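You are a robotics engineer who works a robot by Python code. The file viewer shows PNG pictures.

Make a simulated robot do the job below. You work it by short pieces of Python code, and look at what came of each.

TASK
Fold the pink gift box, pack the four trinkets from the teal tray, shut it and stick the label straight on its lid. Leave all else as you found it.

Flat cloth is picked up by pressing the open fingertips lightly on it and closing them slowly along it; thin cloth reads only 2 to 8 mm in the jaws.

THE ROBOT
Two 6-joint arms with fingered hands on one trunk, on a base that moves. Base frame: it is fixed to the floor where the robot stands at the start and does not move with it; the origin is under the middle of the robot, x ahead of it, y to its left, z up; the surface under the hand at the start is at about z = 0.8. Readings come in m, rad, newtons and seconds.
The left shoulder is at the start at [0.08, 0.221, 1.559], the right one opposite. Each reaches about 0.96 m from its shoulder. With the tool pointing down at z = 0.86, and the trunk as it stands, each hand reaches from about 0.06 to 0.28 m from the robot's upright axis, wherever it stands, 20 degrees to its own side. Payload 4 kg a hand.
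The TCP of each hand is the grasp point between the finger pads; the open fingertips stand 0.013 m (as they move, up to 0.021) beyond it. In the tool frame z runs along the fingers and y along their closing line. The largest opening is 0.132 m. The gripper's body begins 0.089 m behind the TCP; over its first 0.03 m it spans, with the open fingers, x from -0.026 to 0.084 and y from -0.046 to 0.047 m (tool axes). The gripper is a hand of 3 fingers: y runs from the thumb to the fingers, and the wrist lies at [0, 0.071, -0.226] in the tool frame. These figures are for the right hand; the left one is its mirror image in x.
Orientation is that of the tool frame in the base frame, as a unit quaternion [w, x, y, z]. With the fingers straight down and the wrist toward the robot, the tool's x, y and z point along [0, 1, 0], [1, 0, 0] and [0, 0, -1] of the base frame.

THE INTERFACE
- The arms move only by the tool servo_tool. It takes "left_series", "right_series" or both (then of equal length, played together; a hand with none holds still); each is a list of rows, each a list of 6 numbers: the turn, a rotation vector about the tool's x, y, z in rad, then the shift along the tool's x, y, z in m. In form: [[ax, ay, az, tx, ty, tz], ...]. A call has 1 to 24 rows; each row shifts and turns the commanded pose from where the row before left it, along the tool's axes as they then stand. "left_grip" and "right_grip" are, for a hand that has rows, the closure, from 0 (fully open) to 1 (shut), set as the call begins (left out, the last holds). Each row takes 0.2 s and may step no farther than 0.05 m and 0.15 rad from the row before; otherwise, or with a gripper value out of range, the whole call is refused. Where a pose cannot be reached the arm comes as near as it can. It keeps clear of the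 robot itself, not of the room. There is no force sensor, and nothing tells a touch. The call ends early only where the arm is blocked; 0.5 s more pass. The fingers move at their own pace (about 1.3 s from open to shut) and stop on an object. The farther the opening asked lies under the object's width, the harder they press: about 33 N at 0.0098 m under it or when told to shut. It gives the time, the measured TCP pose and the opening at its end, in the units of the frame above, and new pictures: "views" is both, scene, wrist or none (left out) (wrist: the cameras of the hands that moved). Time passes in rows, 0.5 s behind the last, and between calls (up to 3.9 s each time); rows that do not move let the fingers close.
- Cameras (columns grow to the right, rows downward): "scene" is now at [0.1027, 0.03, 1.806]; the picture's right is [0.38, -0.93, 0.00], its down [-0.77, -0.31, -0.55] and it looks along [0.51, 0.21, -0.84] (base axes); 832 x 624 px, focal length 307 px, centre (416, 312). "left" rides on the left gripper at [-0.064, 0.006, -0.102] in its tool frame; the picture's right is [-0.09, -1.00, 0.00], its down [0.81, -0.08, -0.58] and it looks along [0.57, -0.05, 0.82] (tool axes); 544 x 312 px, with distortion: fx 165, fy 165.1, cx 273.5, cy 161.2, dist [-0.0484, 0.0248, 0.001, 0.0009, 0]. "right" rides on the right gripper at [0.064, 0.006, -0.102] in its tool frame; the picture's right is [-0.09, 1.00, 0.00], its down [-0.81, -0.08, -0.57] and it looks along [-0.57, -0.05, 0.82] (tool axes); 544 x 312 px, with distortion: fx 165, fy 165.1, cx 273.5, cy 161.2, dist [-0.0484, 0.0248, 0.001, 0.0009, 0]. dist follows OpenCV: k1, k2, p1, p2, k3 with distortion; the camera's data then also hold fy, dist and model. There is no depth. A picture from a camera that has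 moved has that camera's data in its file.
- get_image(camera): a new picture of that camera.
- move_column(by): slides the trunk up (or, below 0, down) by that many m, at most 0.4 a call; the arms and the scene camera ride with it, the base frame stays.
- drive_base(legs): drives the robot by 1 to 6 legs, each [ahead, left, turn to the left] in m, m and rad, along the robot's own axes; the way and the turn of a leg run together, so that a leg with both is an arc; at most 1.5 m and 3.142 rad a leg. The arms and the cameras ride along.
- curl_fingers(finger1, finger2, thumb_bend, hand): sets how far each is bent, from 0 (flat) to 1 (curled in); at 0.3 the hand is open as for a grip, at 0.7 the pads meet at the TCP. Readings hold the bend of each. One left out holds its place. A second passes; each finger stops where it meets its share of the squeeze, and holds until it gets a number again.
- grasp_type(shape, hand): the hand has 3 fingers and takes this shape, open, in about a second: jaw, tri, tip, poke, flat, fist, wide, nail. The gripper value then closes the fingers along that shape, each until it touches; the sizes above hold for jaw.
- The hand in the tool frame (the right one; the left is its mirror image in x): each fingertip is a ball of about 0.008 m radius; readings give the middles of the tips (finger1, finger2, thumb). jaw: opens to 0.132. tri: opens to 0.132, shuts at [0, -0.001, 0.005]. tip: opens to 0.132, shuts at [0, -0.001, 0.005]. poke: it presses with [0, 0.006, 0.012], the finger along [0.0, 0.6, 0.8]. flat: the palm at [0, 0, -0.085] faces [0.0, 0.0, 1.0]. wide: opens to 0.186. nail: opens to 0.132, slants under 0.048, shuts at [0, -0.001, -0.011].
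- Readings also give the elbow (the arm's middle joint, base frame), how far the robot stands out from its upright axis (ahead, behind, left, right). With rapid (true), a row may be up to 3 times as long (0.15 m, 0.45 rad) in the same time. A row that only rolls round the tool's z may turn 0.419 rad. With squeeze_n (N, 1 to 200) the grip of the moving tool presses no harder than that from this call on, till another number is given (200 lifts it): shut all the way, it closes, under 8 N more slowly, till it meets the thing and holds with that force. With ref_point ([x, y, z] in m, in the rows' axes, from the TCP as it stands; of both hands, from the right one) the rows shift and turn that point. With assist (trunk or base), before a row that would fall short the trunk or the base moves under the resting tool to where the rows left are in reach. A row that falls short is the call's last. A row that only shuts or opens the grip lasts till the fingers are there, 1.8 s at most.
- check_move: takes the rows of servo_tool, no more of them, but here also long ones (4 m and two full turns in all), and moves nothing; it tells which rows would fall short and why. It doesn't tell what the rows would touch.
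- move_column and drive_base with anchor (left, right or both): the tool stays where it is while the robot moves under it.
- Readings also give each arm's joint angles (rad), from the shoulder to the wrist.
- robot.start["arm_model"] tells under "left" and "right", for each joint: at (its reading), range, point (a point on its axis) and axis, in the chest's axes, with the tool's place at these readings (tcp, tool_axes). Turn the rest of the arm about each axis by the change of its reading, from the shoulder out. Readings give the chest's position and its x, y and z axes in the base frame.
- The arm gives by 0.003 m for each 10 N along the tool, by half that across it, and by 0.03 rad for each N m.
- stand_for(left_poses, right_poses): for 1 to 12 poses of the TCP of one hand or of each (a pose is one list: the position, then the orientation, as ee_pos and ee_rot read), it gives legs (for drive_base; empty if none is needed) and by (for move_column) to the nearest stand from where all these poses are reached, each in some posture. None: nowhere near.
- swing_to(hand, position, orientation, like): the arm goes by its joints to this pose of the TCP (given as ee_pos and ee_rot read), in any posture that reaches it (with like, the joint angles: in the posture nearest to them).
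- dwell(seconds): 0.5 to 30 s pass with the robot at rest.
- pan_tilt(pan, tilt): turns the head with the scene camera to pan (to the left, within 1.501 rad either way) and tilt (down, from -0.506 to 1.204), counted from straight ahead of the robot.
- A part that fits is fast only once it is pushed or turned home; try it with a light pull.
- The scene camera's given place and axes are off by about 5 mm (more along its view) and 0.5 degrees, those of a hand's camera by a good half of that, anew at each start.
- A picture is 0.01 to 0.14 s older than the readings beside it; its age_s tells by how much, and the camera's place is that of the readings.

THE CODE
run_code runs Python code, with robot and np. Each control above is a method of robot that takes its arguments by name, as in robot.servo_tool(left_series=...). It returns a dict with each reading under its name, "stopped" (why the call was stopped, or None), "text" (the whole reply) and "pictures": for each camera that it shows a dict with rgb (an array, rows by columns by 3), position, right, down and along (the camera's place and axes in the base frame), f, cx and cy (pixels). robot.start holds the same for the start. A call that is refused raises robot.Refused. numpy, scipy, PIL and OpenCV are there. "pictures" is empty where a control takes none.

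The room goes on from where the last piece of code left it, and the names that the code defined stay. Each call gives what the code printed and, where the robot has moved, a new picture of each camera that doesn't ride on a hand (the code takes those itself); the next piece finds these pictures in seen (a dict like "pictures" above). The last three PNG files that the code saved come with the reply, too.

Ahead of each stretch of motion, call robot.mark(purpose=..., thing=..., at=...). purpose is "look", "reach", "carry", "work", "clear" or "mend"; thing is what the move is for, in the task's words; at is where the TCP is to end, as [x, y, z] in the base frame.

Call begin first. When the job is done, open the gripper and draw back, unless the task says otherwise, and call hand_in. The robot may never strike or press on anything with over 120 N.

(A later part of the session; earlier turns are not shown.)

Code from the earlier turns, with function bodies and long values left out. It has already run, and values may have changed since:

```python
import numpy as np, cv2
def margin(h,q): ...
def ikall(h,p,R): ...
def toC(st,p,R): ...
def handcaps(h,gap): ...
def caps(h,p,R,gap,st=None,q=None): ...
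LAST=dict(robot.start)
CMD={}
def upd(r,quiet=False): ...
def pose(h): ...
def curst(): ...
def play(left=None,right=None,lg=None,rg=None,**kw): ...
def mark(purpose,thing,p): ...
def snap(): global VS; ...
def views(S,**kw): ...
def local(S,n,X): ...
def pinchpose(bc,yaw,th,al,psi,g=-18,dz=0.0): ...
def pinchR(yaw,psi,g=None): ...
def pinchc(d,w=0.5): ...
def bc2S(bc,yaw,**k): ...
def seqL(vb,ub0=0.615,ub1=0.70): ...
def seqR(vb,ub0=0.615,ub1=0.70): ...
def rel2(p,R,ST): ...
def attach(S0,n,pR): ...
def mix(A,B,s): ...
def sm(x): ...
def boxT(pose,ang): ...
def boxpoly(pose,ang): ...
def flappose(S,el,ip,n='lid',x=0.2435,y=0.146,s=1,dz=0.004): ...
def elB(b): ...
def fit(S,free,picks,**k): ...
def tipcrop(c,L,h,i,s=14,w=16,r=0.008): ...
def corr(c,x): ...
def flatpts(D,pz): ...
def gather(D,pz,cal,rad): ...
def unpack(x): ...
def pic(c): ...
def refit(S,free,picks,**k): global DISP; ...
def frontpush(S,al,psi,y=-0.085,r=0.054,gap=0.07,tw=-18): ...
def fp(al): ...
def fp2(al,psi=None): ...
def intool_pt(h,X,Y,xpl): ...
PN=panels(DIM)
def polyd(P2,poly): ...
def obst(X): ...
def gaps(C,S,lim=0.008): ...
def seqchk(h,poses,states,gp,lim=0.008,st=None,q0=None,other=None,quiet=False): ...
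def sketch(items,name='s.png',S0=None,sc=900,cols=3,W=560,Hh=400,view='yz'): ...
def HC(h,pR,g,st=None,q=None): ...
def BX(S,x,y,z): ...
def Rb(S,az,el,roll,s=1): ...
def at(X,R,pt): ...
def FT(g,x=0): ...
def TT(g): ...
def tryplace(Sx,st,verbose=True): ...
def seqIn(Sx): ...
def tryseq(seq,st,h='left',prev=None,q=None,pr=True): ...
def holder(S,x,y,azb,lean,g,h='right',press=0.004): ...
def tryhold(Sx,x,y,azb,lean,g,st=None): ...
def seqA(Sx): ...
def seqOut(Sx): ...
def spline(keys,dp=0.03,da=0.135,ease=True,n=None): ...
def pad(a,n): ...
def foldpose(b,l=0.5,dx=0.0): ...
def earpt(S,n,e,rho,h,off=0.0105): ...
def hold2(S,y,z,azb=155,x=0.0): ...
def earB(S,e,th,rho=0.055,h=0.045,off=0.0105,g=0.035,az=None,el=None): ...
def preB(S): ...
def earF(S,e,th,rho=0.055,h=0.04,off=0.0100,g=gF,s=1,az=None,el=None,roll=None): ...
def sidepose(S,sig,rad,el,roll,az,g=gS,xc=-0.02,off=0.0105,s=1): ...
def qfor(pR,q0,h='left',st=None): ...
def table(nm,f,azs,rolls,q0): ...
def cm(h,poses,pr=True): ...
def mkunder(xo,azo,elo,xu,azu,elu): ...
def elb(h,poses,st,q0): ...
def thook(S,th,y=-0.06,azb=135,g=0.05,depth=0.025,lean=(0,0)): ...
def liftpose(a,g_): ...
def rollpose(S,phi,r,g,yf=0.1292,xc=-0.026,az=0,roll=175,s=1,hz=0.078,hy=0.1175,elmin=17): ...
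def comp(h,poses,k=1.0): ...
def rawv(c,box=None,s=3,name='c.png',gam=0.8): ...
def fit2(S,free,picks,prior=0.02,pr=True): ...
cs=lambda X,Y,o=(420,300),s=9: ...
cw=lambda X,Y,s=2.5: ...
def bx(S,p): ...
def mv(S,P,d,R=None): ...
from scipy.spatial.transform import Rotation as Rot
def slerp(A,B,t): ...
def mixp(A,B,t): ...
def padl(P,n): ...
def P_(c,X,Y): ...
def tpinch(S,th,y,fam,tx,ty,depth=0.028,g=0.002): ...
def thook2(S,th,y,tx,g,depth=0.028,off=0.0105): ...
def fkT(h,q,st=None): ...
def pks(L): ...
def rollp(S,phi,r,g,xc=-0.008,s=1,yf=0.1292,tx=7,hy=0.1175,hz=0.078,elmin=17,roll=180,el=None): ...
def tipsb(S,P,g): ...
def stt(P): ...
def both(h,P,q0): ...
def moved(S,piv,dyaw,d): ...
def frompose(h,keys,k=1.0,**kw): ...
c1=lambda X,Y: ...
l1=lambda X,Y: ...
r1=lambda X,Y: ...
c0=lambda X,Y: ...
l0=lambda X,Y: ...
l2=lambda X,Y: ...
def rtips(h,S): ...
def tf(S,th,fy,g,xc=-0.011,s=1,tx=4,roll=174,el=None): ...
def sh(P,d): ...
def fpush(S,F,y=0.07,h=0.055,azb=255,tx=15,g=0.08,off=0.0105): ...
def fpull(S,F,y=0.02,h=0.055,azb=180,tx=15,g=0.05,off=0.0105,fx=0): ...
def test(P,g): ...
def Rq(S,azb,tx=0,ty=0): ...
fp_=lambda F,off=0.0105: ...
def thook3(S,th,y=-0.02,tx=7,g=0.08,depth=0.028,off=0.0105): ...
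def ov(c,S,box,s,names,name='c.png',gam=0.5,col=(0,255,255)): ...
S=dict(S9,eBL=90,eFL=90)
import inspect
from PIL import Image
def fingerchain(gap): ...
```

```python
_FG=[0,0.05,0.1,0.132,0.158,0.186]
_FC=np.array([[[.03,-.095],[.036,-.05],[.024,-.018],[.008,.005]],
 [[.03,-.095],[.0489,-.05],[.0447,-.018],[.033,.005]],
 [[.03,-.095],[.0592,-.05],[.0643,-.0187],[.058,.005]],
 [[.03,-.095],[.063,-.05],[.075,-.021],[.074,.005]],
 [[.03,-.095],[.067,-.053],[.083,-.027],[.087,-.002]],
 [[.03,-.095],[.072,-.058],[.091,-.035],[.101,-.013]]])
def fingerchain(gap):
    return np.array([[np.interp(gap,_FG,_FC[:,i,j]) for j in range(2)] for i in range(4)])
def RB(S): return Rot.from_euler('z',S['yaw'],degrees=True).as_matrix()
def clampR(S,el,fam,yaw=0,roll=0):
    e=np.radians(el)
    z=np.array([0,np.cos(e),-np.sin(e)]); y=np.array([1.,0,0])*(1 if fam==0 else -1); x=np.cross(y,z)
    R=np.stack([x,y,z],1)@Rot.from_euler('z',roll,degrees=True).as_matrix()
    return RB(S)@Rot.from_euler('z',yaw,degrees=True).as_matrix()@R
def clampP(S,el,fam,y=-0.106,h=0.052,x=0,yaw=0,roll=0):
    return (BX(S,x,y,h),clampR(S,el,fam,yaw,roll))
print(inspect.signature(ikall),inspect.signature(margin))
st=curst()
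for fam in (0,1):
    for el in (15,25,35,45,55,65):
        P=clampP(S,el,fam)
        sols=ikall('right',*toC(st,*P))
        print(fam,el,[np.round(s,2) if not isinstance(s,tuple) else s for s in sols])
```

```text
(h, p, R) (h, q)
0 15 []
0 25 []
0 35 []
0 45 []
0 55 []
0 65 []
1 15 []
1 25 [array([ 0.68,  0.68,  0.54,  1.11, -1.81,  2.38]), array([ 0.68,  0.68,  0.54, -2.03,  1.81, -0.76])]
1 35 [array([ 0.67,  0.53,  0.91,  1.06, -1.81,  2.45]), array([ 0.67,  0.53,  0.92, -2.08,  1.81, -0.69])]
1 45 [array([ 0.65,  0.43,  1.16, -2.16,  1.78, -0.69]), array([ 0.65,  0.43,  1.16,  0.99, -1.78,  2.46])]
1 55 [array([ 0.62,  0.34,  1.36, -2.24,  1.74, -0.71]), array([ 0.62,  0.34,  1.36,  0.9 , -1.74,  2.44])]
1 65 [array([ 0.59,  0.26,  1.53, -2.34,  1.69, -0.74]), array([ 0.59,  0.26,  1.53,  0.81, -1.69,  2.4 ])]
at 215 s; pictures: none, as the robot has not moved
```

```python
print(bx(S,pose('right')[0]), bx(S,pose('left')[0]), bx(S,CMD['left'][0]))
Sf=dict(S,lid=3,T=0)
P0=CMD['right']
keys=[P0,clampP(S,82,1,y=-0.11,h=0.268,x=0.022),clampP(S,68,1,y=-0.19,h=0.20,x=0.006),clampP(S,52,1,y=-0.178,h=0.115,x=0.002),clampP(S,42,1,y=-0.14,h=0.068,x=0),clampP(S,38,1,y=-0.103,h=0.046,x=0)]
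PR=spline(keys,dp=0.028,da=0.12)
print(len(PR))
oth=HC('left',pose('left'),0.035)
seqchk('right',PR,[Sf]*len(PR),[0.186]*len(PR),lim=0.008,other=oth)
cm('right',PR)
```

```text
[ 0.0282 -0.017   0.2619] [-0.0107  0.1089  0.0672] [-0.009   0.1111  0.0557]
16
right 16 rows; ikerr 0.0000 margin [1.18 1.37 0.23 1.83 0.01 0.28] max step 0.14 other (np.float64(0.073), 'elbow', 'body', 2) q end [ 0.66  0.49  0.99  1.04 -1.79  2.44]
    ('th2', 'T') rows 0-2 min 3.6 mm at 2
    ('th1', 'T') rows 2-2 min 5.9 mm at 2
    ('f11', 'eFR') rows 13-15 min -9.5 mm at 14
    ('f12', 'eFR') rows 13-15 min -7.3 mm at 14
    ('f22', 'eFR') rows 13-15 min -4.9 mm at 15
    ('th1', 'dR') rows 13-15 min 4.3 mm at 15
    ('th2', 'eBR') rows 13-15 min -6.5 mm at 15
    ('f21', 'eFR') rows 14-15 min -3.8 mm at 15
    ('f22', 'F') rows 14-15 min -4.5 mm at 15
    ('th1', 'eBR') rows 14-15 min -9.5 mm at 15
    ('th2', 'B') rows 14-15 min 2.0 mm at 15
    ('th2', 'dR') rows 14-15 min 6.8 mm at 15
    ('f10', 'eFR') rows 15-15 min 5.4 mm at 15
    ('f12', 'F') rows 15-15 min 6.3 mm at 15
    ('f21', 'F') rows 15-15 min -1.0 mm at 15
    ('th0', 'eBR') rows 15-15 min 7.7 mm at 15
    ('th1', 'B') rows 15-15 min 6.0 mm at 15
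   CM: every row is in reach
at 217 s; pictures: scene
```

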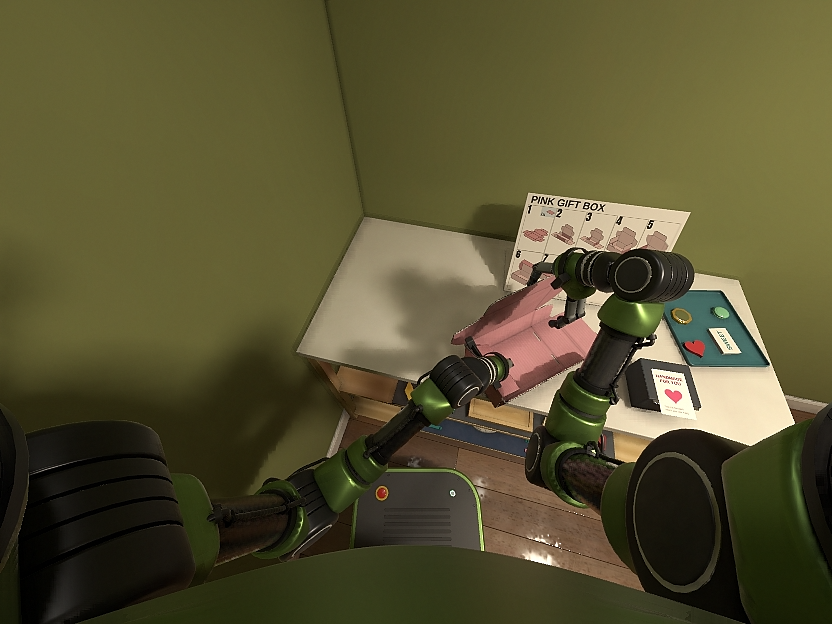

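```python
keys=[P0,clampP(S,82,1,y=-0.11,h=0.268,x=0.026),clampP(S,68,1,y=-0.19,h=0.20,x=0.008),clampP(S,55,1,y=-0.185,h=0.11,x=0.002),clampP(S,47,1,y=-0.172,h=0.045,x=0)]
PR=spline(keys,dp=0.035,da=0.12)
seqchk('right',PR,[Sf]*len(PR),[0.186]*len(PR),lim=0.008,other=oth)
cm('right',PR)
keys2=[PR[-1],clampP(S,41,1,y=-0.14,h=0.038),clampP(S,35,1,y=-0.103,h=0.046)]
PR2=spline(keys2,dp=0.014,da=0.12)
seqchk('right',PR2,[Sf]*len(PR2),[0.186]*len(PR2),lim=0.004,other=oth,q0=None)
```

```text
right 12 rows; ikerr 0.0000 margin [1.18 1.39 0.25 1.92 0.01 0.27] max step 0.17 other (np.float64(0.072), 'elbow', 'body', 1) q end [ 0.69  0.63  0.82  0.94 -1.72  2.29]
    ('th2', 'T') rows 0-1 min 6.5 mm at 0
    ('f12', 'eFR') rows 10-11 min 3.2 mm at 11
    ('f11', 'eFR') rows 11-11 min 7.9 mm at 11
    ('f22', 'eFR') rows 11-11 min 1.0 mm at 11
    ('th1', 'eBR') rows 11-11 min 7.3 mm at 11
    ('th2', 'eBR') rows 11-11 min 1.8 mm at 11
   CM: every row is in reach
right 6 rows; ikerr 0.0000 margin [1.18 1.54 0.77 1.81 0.21 0.56] max step 0.04 other (np.float64(0.123), 'elbow', 'body', 5) q end [ 0.66  0.52  0.9   1.06 -1.8   2.44]
    ('f11', 'eFR') rows 0-5 min -9.5 mm at 1
    ('f12', 'eFR') rows 0-5 min -6.2 mm at 5
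    ('f21', 'eFR') rows 0-5 min -9.5 mm at 2
    ('f22', 'eFR') rows 0-5 min -8.0 mm at 2
    ('th1', 'eBR') rows 0-5 min -9.5 mm at 2
    ('th2', 'eBR') rows 0-5 min -6.3 mm at 5
    ('f22', 'F') rows 4-5 min -3.4 mm at 5
    ('f21', 'F') rows 5-5 min 0.3 mm at 5
    ('th2', 'B') rows 5-5 min 2.5 mm at 5
at 219 s; pictures: scene
```

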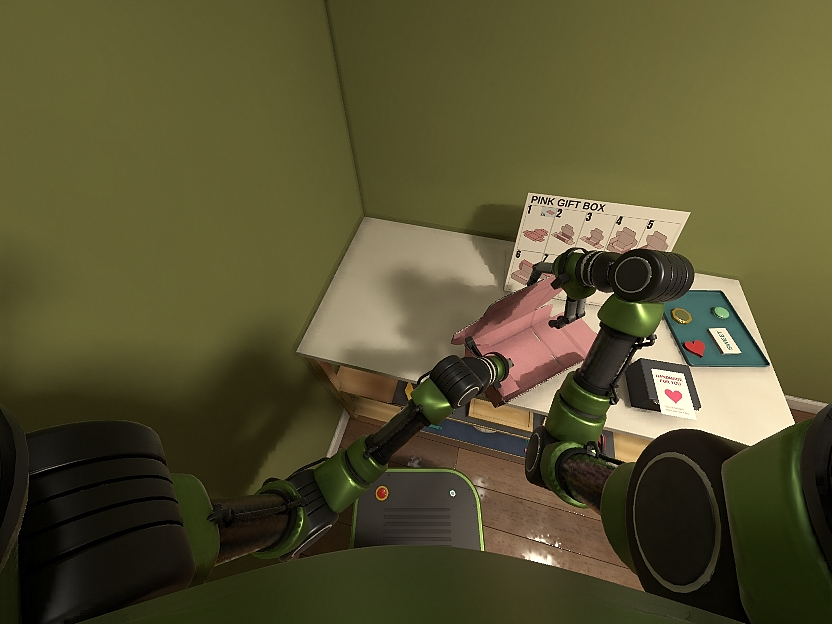

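```python
mark('mend','pink gift box',PR[-1][0])
r=robot.grasp_type(shape='wide',hand='right'); upd(r)
print(r['right_fingertips'],r['right_finger_gap'],r['right_bend'])
play(right=PR,rg=0.0)
print(LAST['right_fingertips'],LAST['right_finger_gap'],LAST['right_shape'])
print(rtips('right',S))
snap(); views(Sf)
```

```text
[[0.0127, 0.0995, -0.0104], [-0.0115, 0.1014, -0.0121], [-0.0004, -0.1008, -0.0134]] 0.1841 [0.04, 0.04, 0.21]
left p [0.5895 0.3445 0.8698] err mm [ 0.  -2.9 11.1] deg [-1.  -1.2 -0.1] gap 0.035 q [-0.92 -0.02  1.9   0.13 -0.87  2.8 ]
right p [0.7781 0.1368 0.849 ] err mm [-1.3 -0.4  1. ] deg [ 0.2 -0.1  0. ] gap 0.1863 q [ 0.7   0.61  0.86  0.95 -1.74  2.3 ]
[[0.0116, 0.1025, -0.0125], [-0.0121, 0.1036, -0.0134], [0.0006, -0.1022, -0.0156]] 0.1863 wide
[array([-0.1038, -0.1886,  0.0469]), array([-0.1049, -0.1719,  0.0637]), array([ 0.1009, -0.1825,  0.0573])]
at 226 s; pictures: scene, a.png, b.png
```

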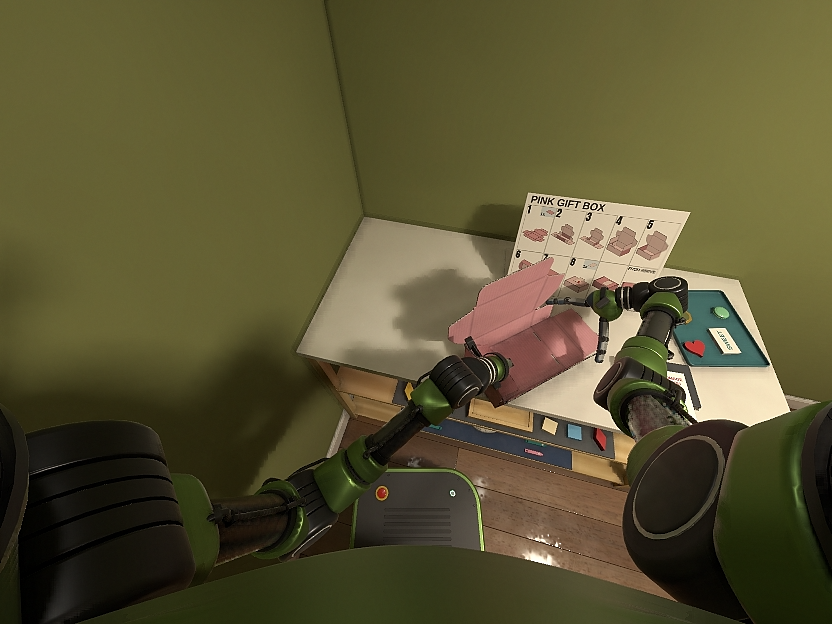

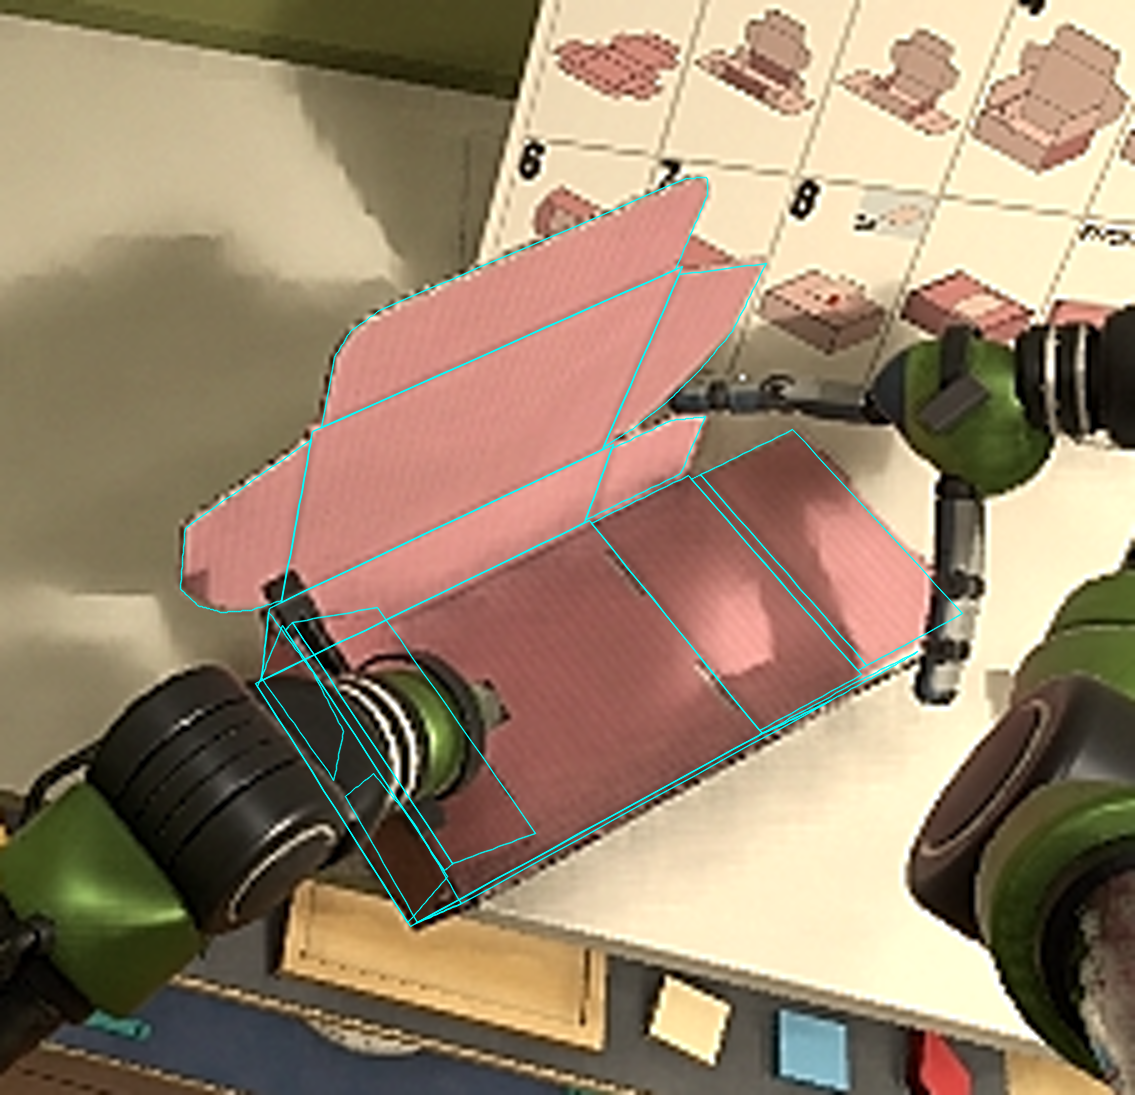

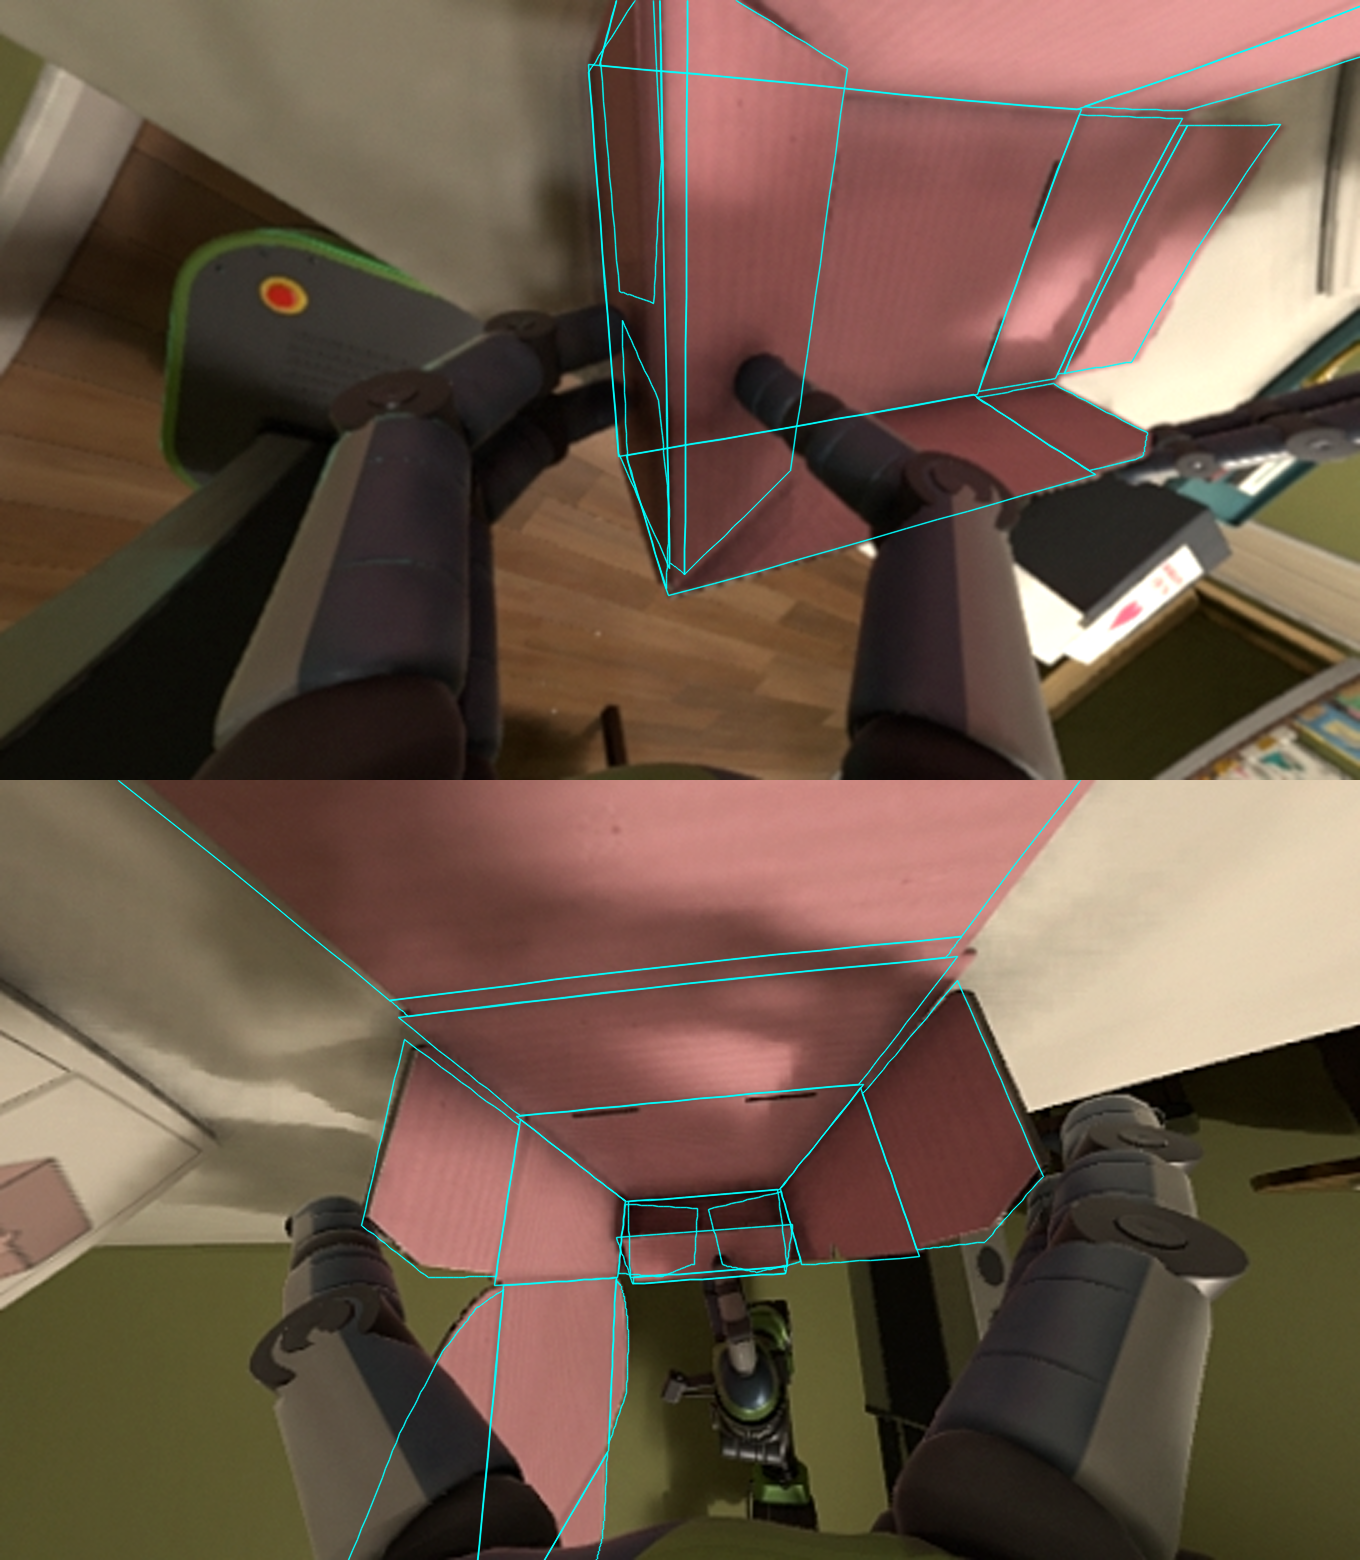

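```python
keys2=[CMD['right'],clampP(S,41,1,y=-0.14,h=0.038,x=0.001),clampP(S,35,1,y=-0.106,h=0.046,x=0.001)]
PR2=spline(keys2,dp=0.014,da=0.12)
mark('work','pink gift box',PR2[-1][0])
play(right=PR2,rg=0.0)
print(LAST['right_fingertips'],LAST['right_finger_gap'],LAST['right_bend'])
print(rtips('right',S))
snap(); views(dict(Sf,eFR=40,eBR=40))
```

```text
left p [0.5897 0.3442 0.8697] err mm [ 0.2 -3.2 11. ] deg [-1.  -1.2 -0.1] gap 0.035 q [-0.92 -0.02  1.9   0.13 -0.87  2.8 ]
right p [0.7378 0.1855 0.8495] err mm [ 0.4 -2.8  0.5] deg [ 0.1  0.1 -0.2] gap 0.1854 q [ 0.67  0.52  0.91  1.06 -1.81  2.44]
[[0.0118, 0.1032, -0.0129], [-0.0125, 0.1008, -0.0125], [0.0006, -0.1022, -0.0156]] 0.1854 [0.01, 0.03, 0.19]
[array([-0.1038, -0.1253,  0.0442]), array([-0.1013, -0.1111,  0.0639]), array([ 0.1016, -0.1218,  0.0549])]
at 230 s; pictures: scene, a.png, b.png
```

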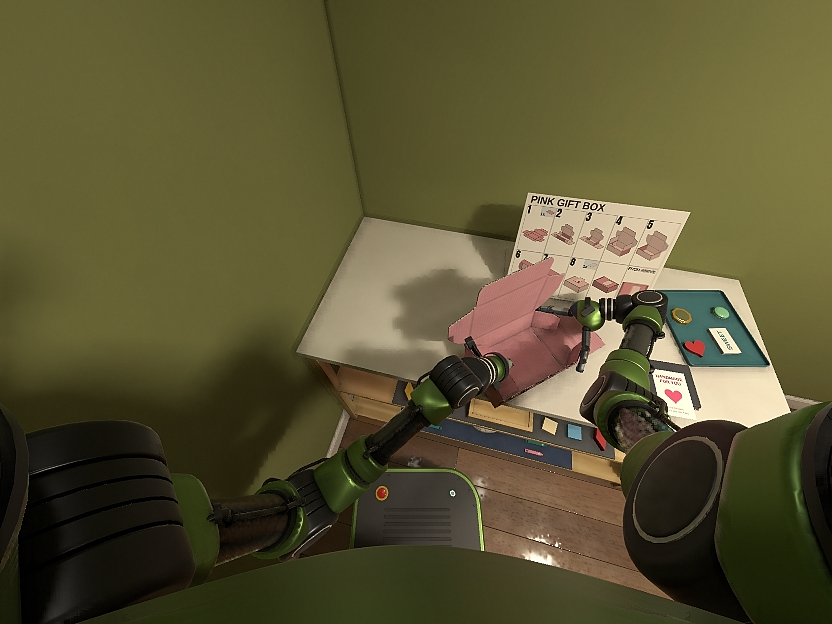

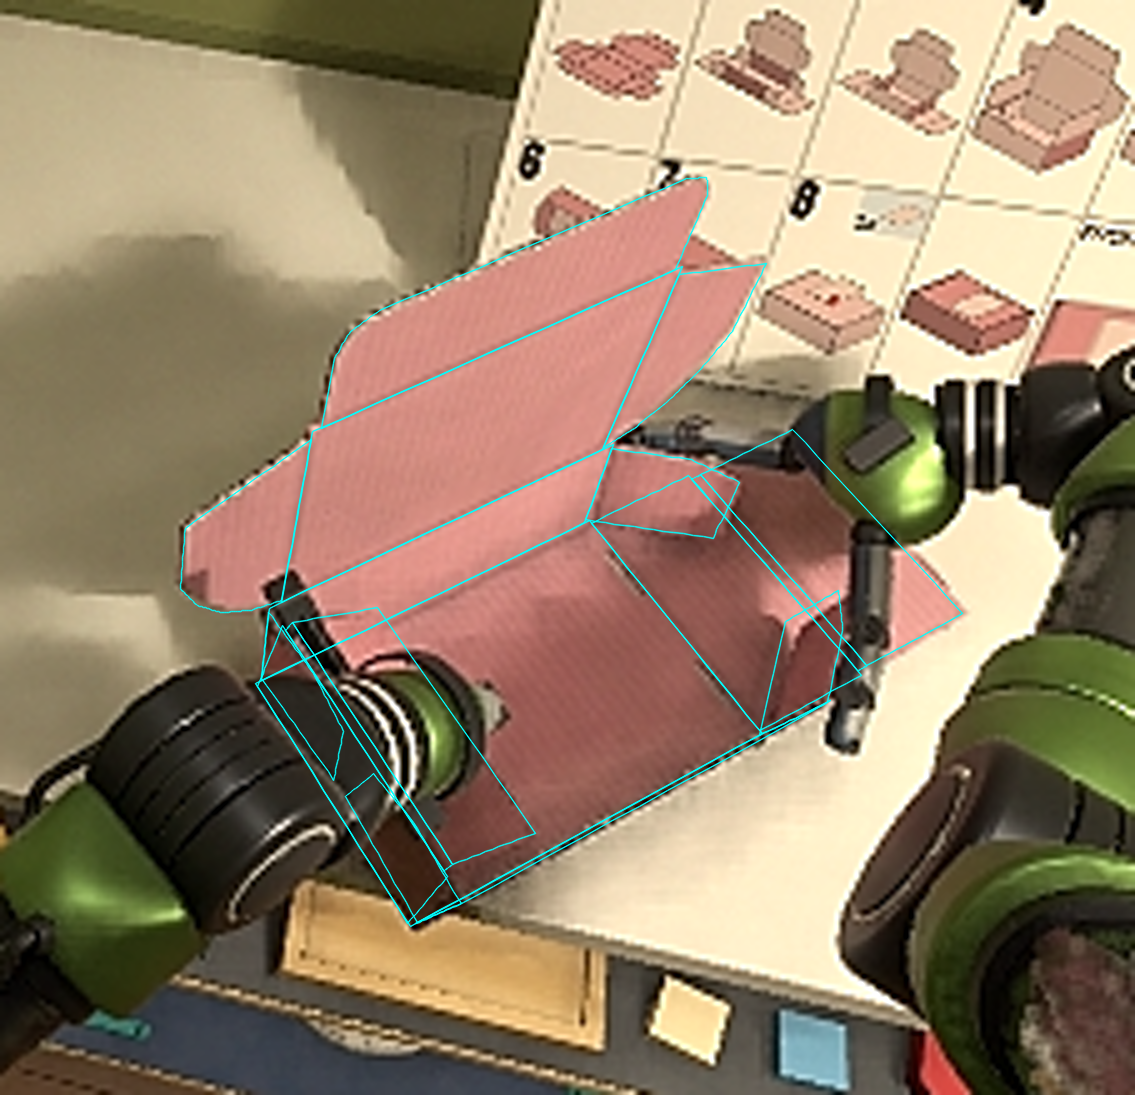

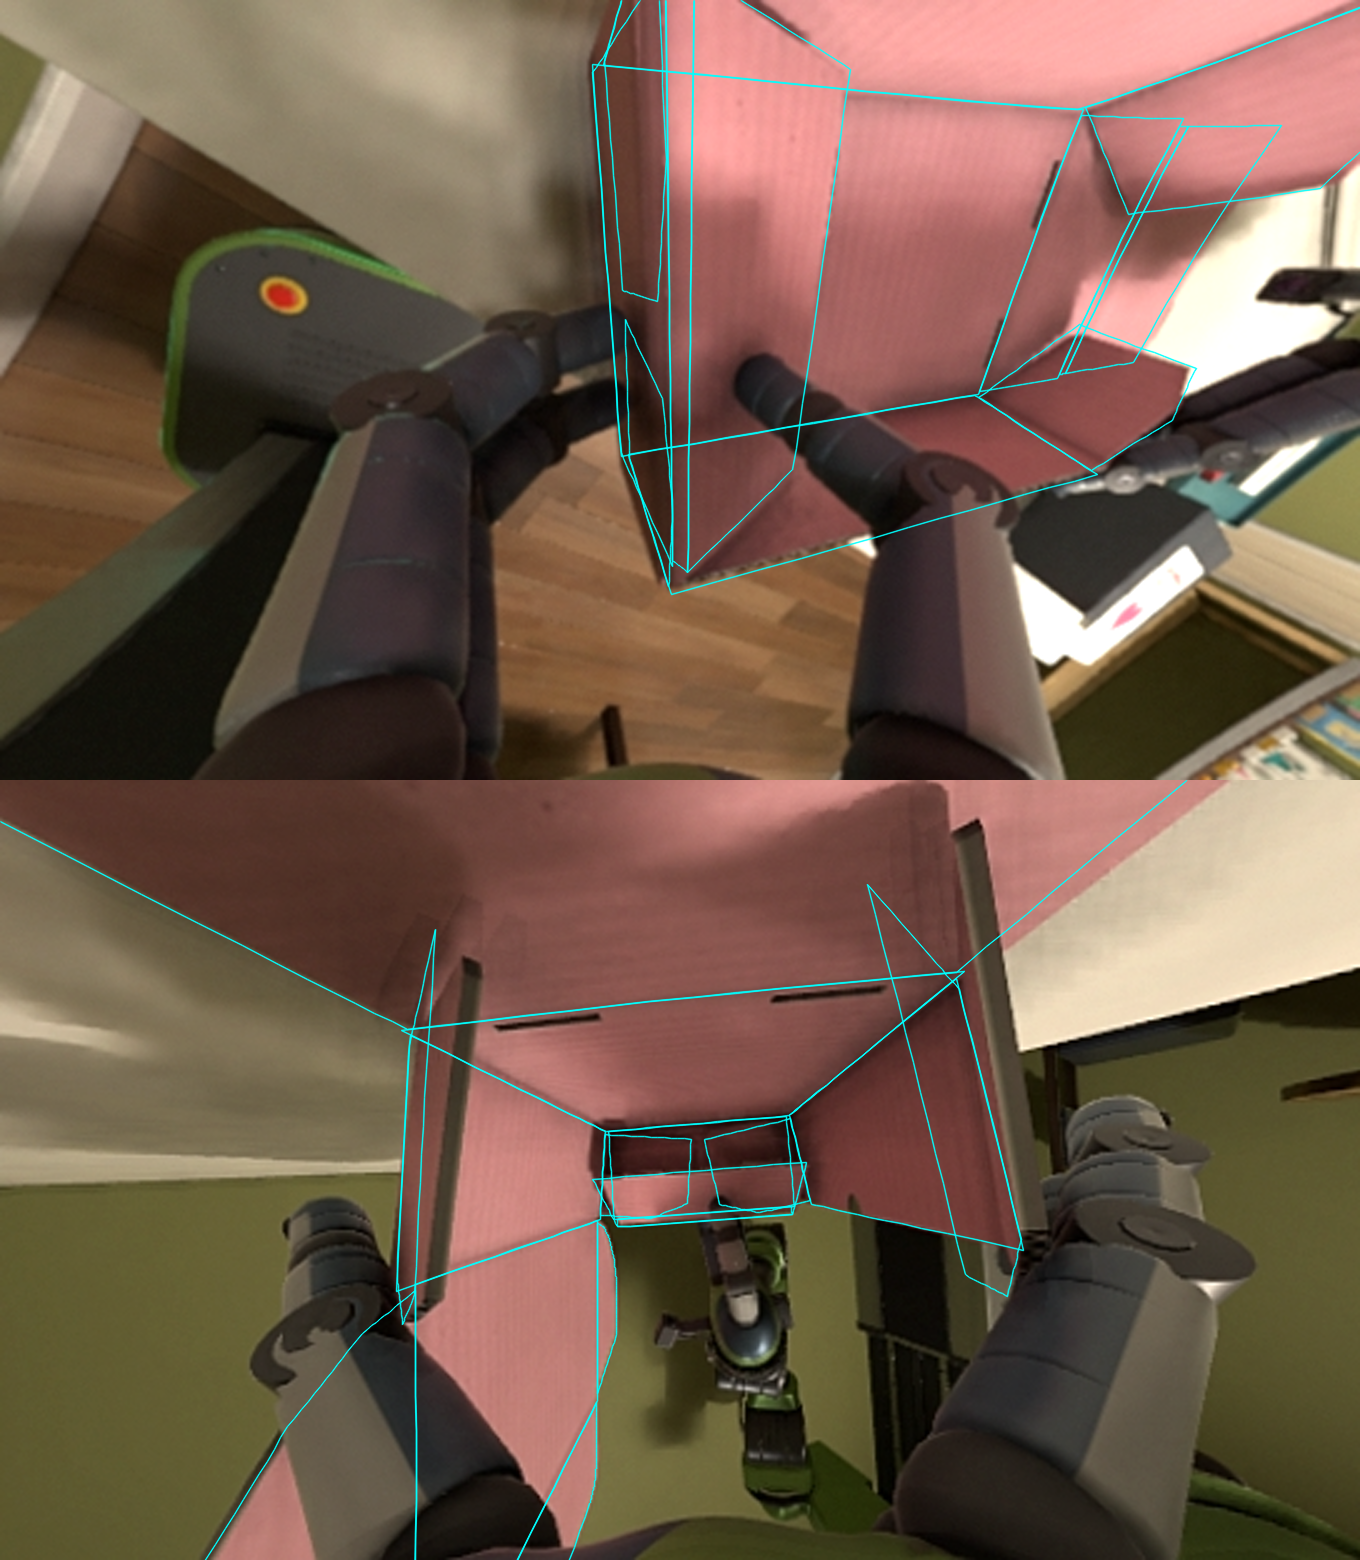

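```python
PR3=spline([CMD['right'],clampP(S,35,1,y=-0.103,h=0.046,x=0.0)],n=5)
PL3=spline([CMD['left'],sh(CMD['left'],np.array([0,0,0.006]))],n=5)
print(len(PR3),len(PL3))
play(left=PL3,right=PR3,rg=1-0.155/0.186)
print(LAST['right_fingertips'],LAST['right_finger_gap'],LAST['right_bend'])
print(rtips('right',S)); print(rtips('left',S))
snap(); views(dict(Sf,eFR=30,eBR=30,F=90,B=90))
```

```text
5 5
left p [0.5871 0.3451 0.8695] err mm [-2.3 -2.3  4.8] deg [-0.6 -0.6 -0.2] gap 0.0339 q [-0.92 -0.02  1.9   0.12 -0.89  2.8 ]
right p [0.7356 0.1893 0.8492] err mm [ 0.9 -0.6  0.2] deg [ 0.2  0.3 -0.5] gap 0.1788 q [ 0.67  0.51  0.93  1.06 -1.81  2.45]
[[0.012, 0.099, -0.0103], [-0.012, 0.096, -0.0076], [0.0, -0.0957, -0.0087]] 0.1788 [0.05, 0.09, 0.31]
[array([-0.0989, -0.1185,  0.0424]), array([-0.0957, -0.1026,  0.0606]), array([ 0.0959, -0.112 ,  0.051 ])]
[array([0.0015, 0.1309, 0.0572]), array([-0.0215,  0.1307,  0.055 ]), array([-0.0138,  0.0883,  0.0712])]
at 234 s; pictures: scene, a.png, b.png
```

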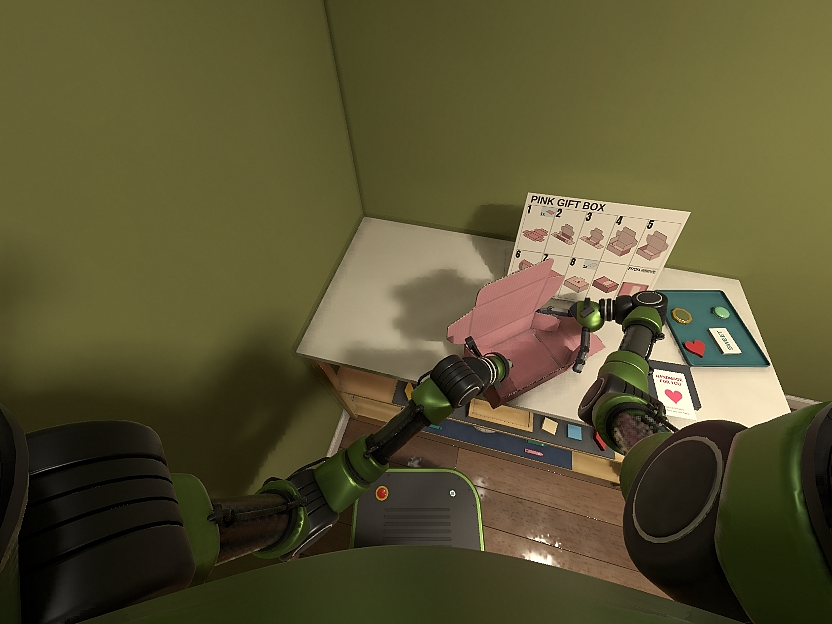

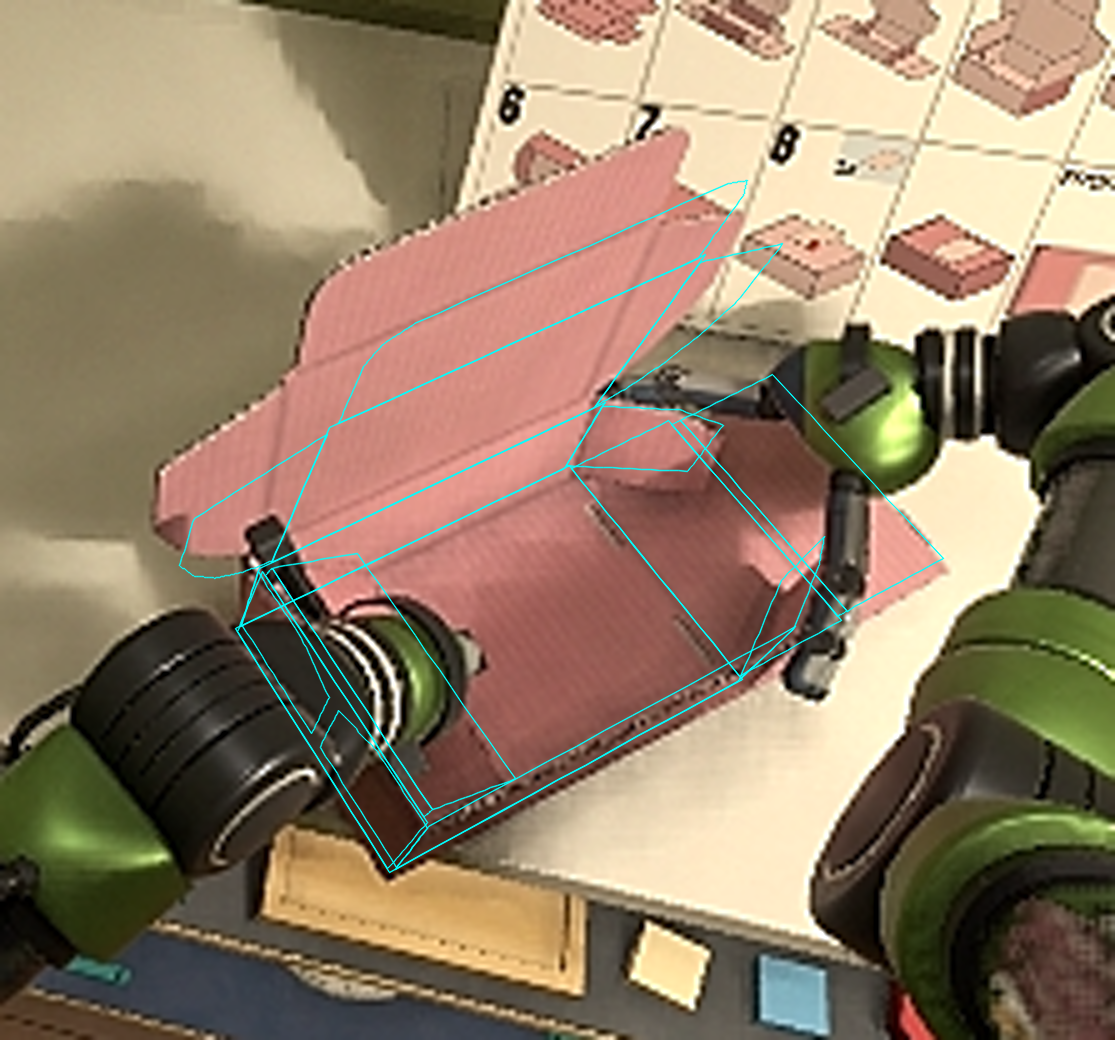

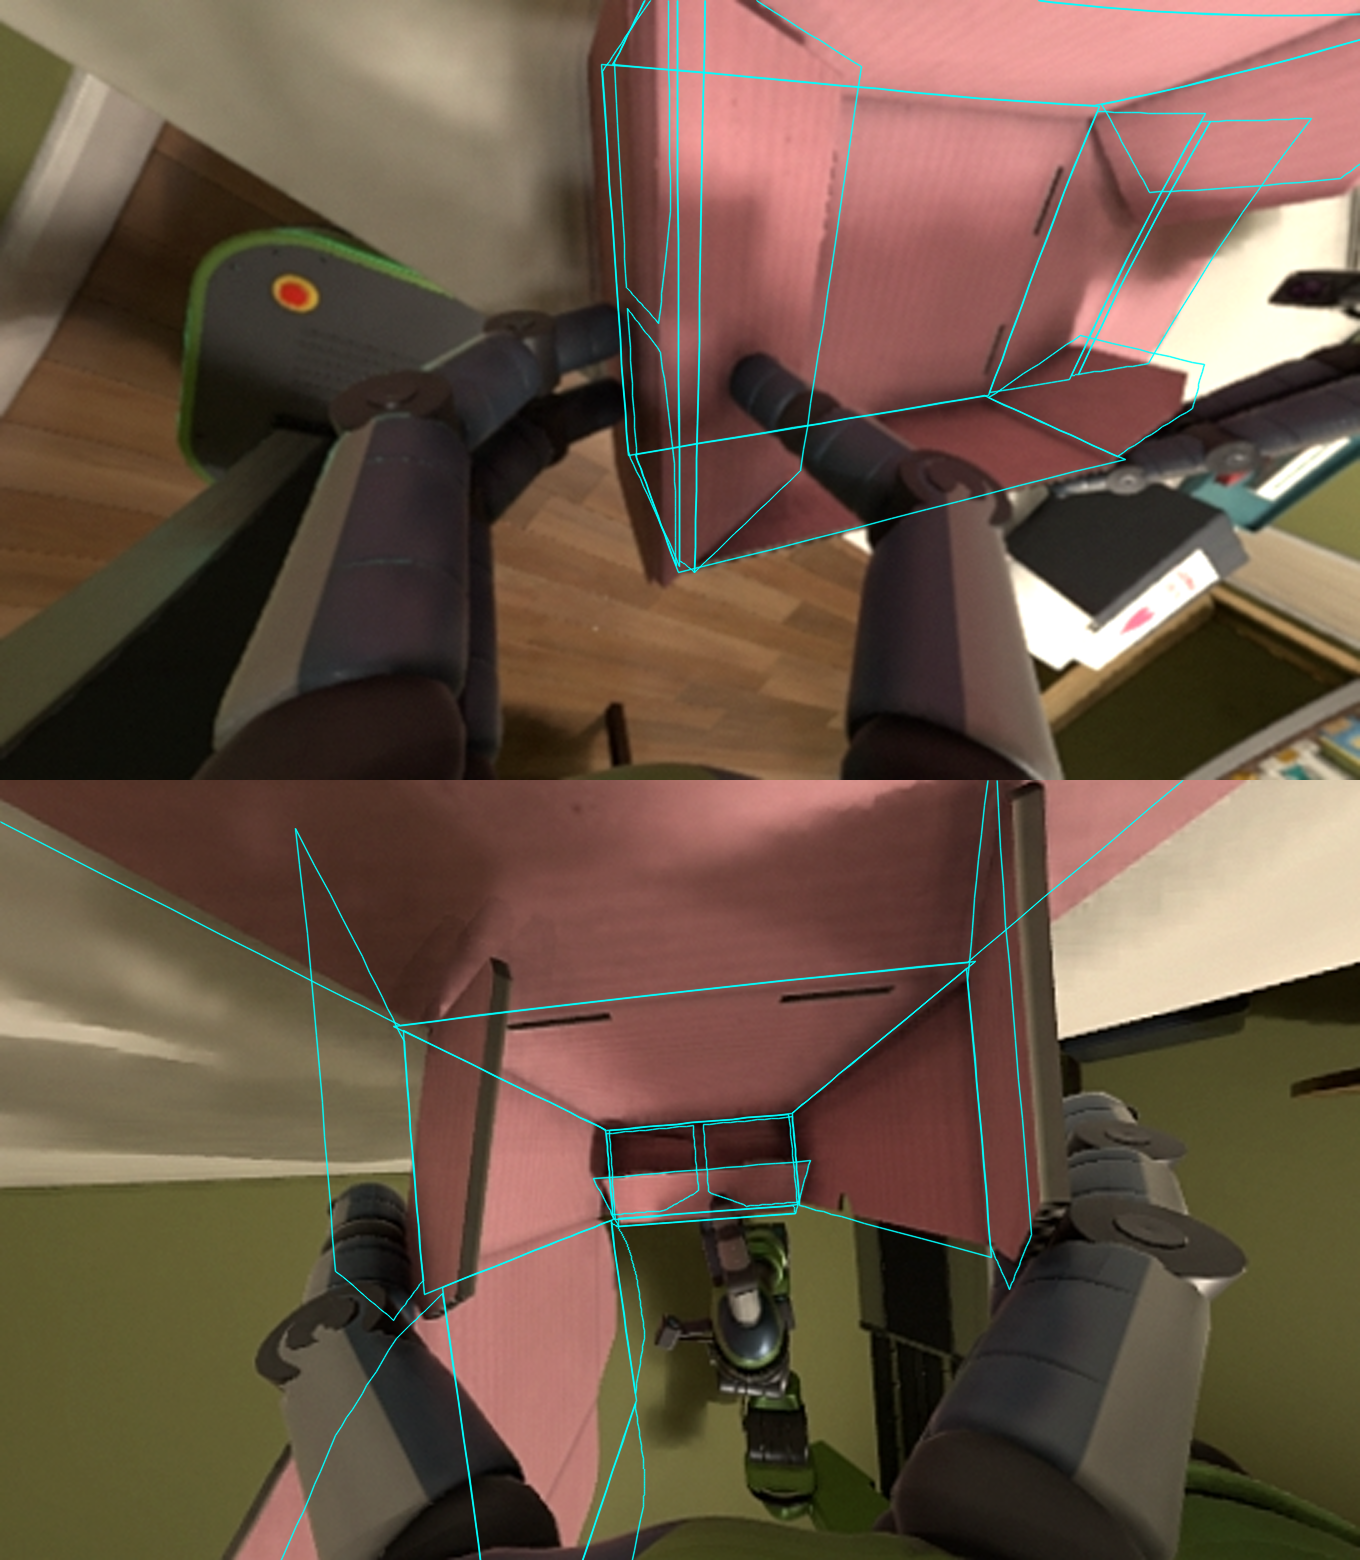

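```python
PR3=spline([CMD['right'],clampP(S,35,1,y=-0.103,h=0.046,x=-0.005,yaw=3)],n=5)
play(right=PR3,rg=1-0.150/0.186)
print(LAST['right_fingertips'],LAST['right_finger_gap'],LAST['right_bend'])
print(rtips('right',S)); print(rtips('left',S))
snap(); views(dict(Sf,eFR=30,eBR=40,F=90,B=90,lid=0))
```

```text
left p [0.5867 0.3451 0.8691] err mm [-2.7 -2.3  4.4] deg [-0.5 -0.5 -0.2] gap 0.0339 q [-0.92 -0.02  1.9   0.12 -0.9   2.8 ]
right p [0.733  0.185  0.8499] err mm [ 2.  -1.7  0.9] deg [-0.1  0.3 -1.1] gap 0.1719 q [ 0.67  0.53  0.9   1.05 -1.84  2.42]
[[0.0124, 0.095, -0.0082], [-0.0116, 0.0932, -0.0065], [0.0004, -0.0937, -0.009]] 0.1719 [0.1, 0.12, 0.32]
[array([-0.099 , -0.1226,  0.0419]), array([-0.0976, -0.1075,  0.0606]), array([ 0.0894, -0.1101,  0.0513])]
[array([0.0012, 0.1311, 0.0569]), array([-0.022 ,  0.1325,  0.0542]), array([-0.0141,  0.0897,  0.0711])]
at 236 s; pictures: scene, a.png, b.png
```

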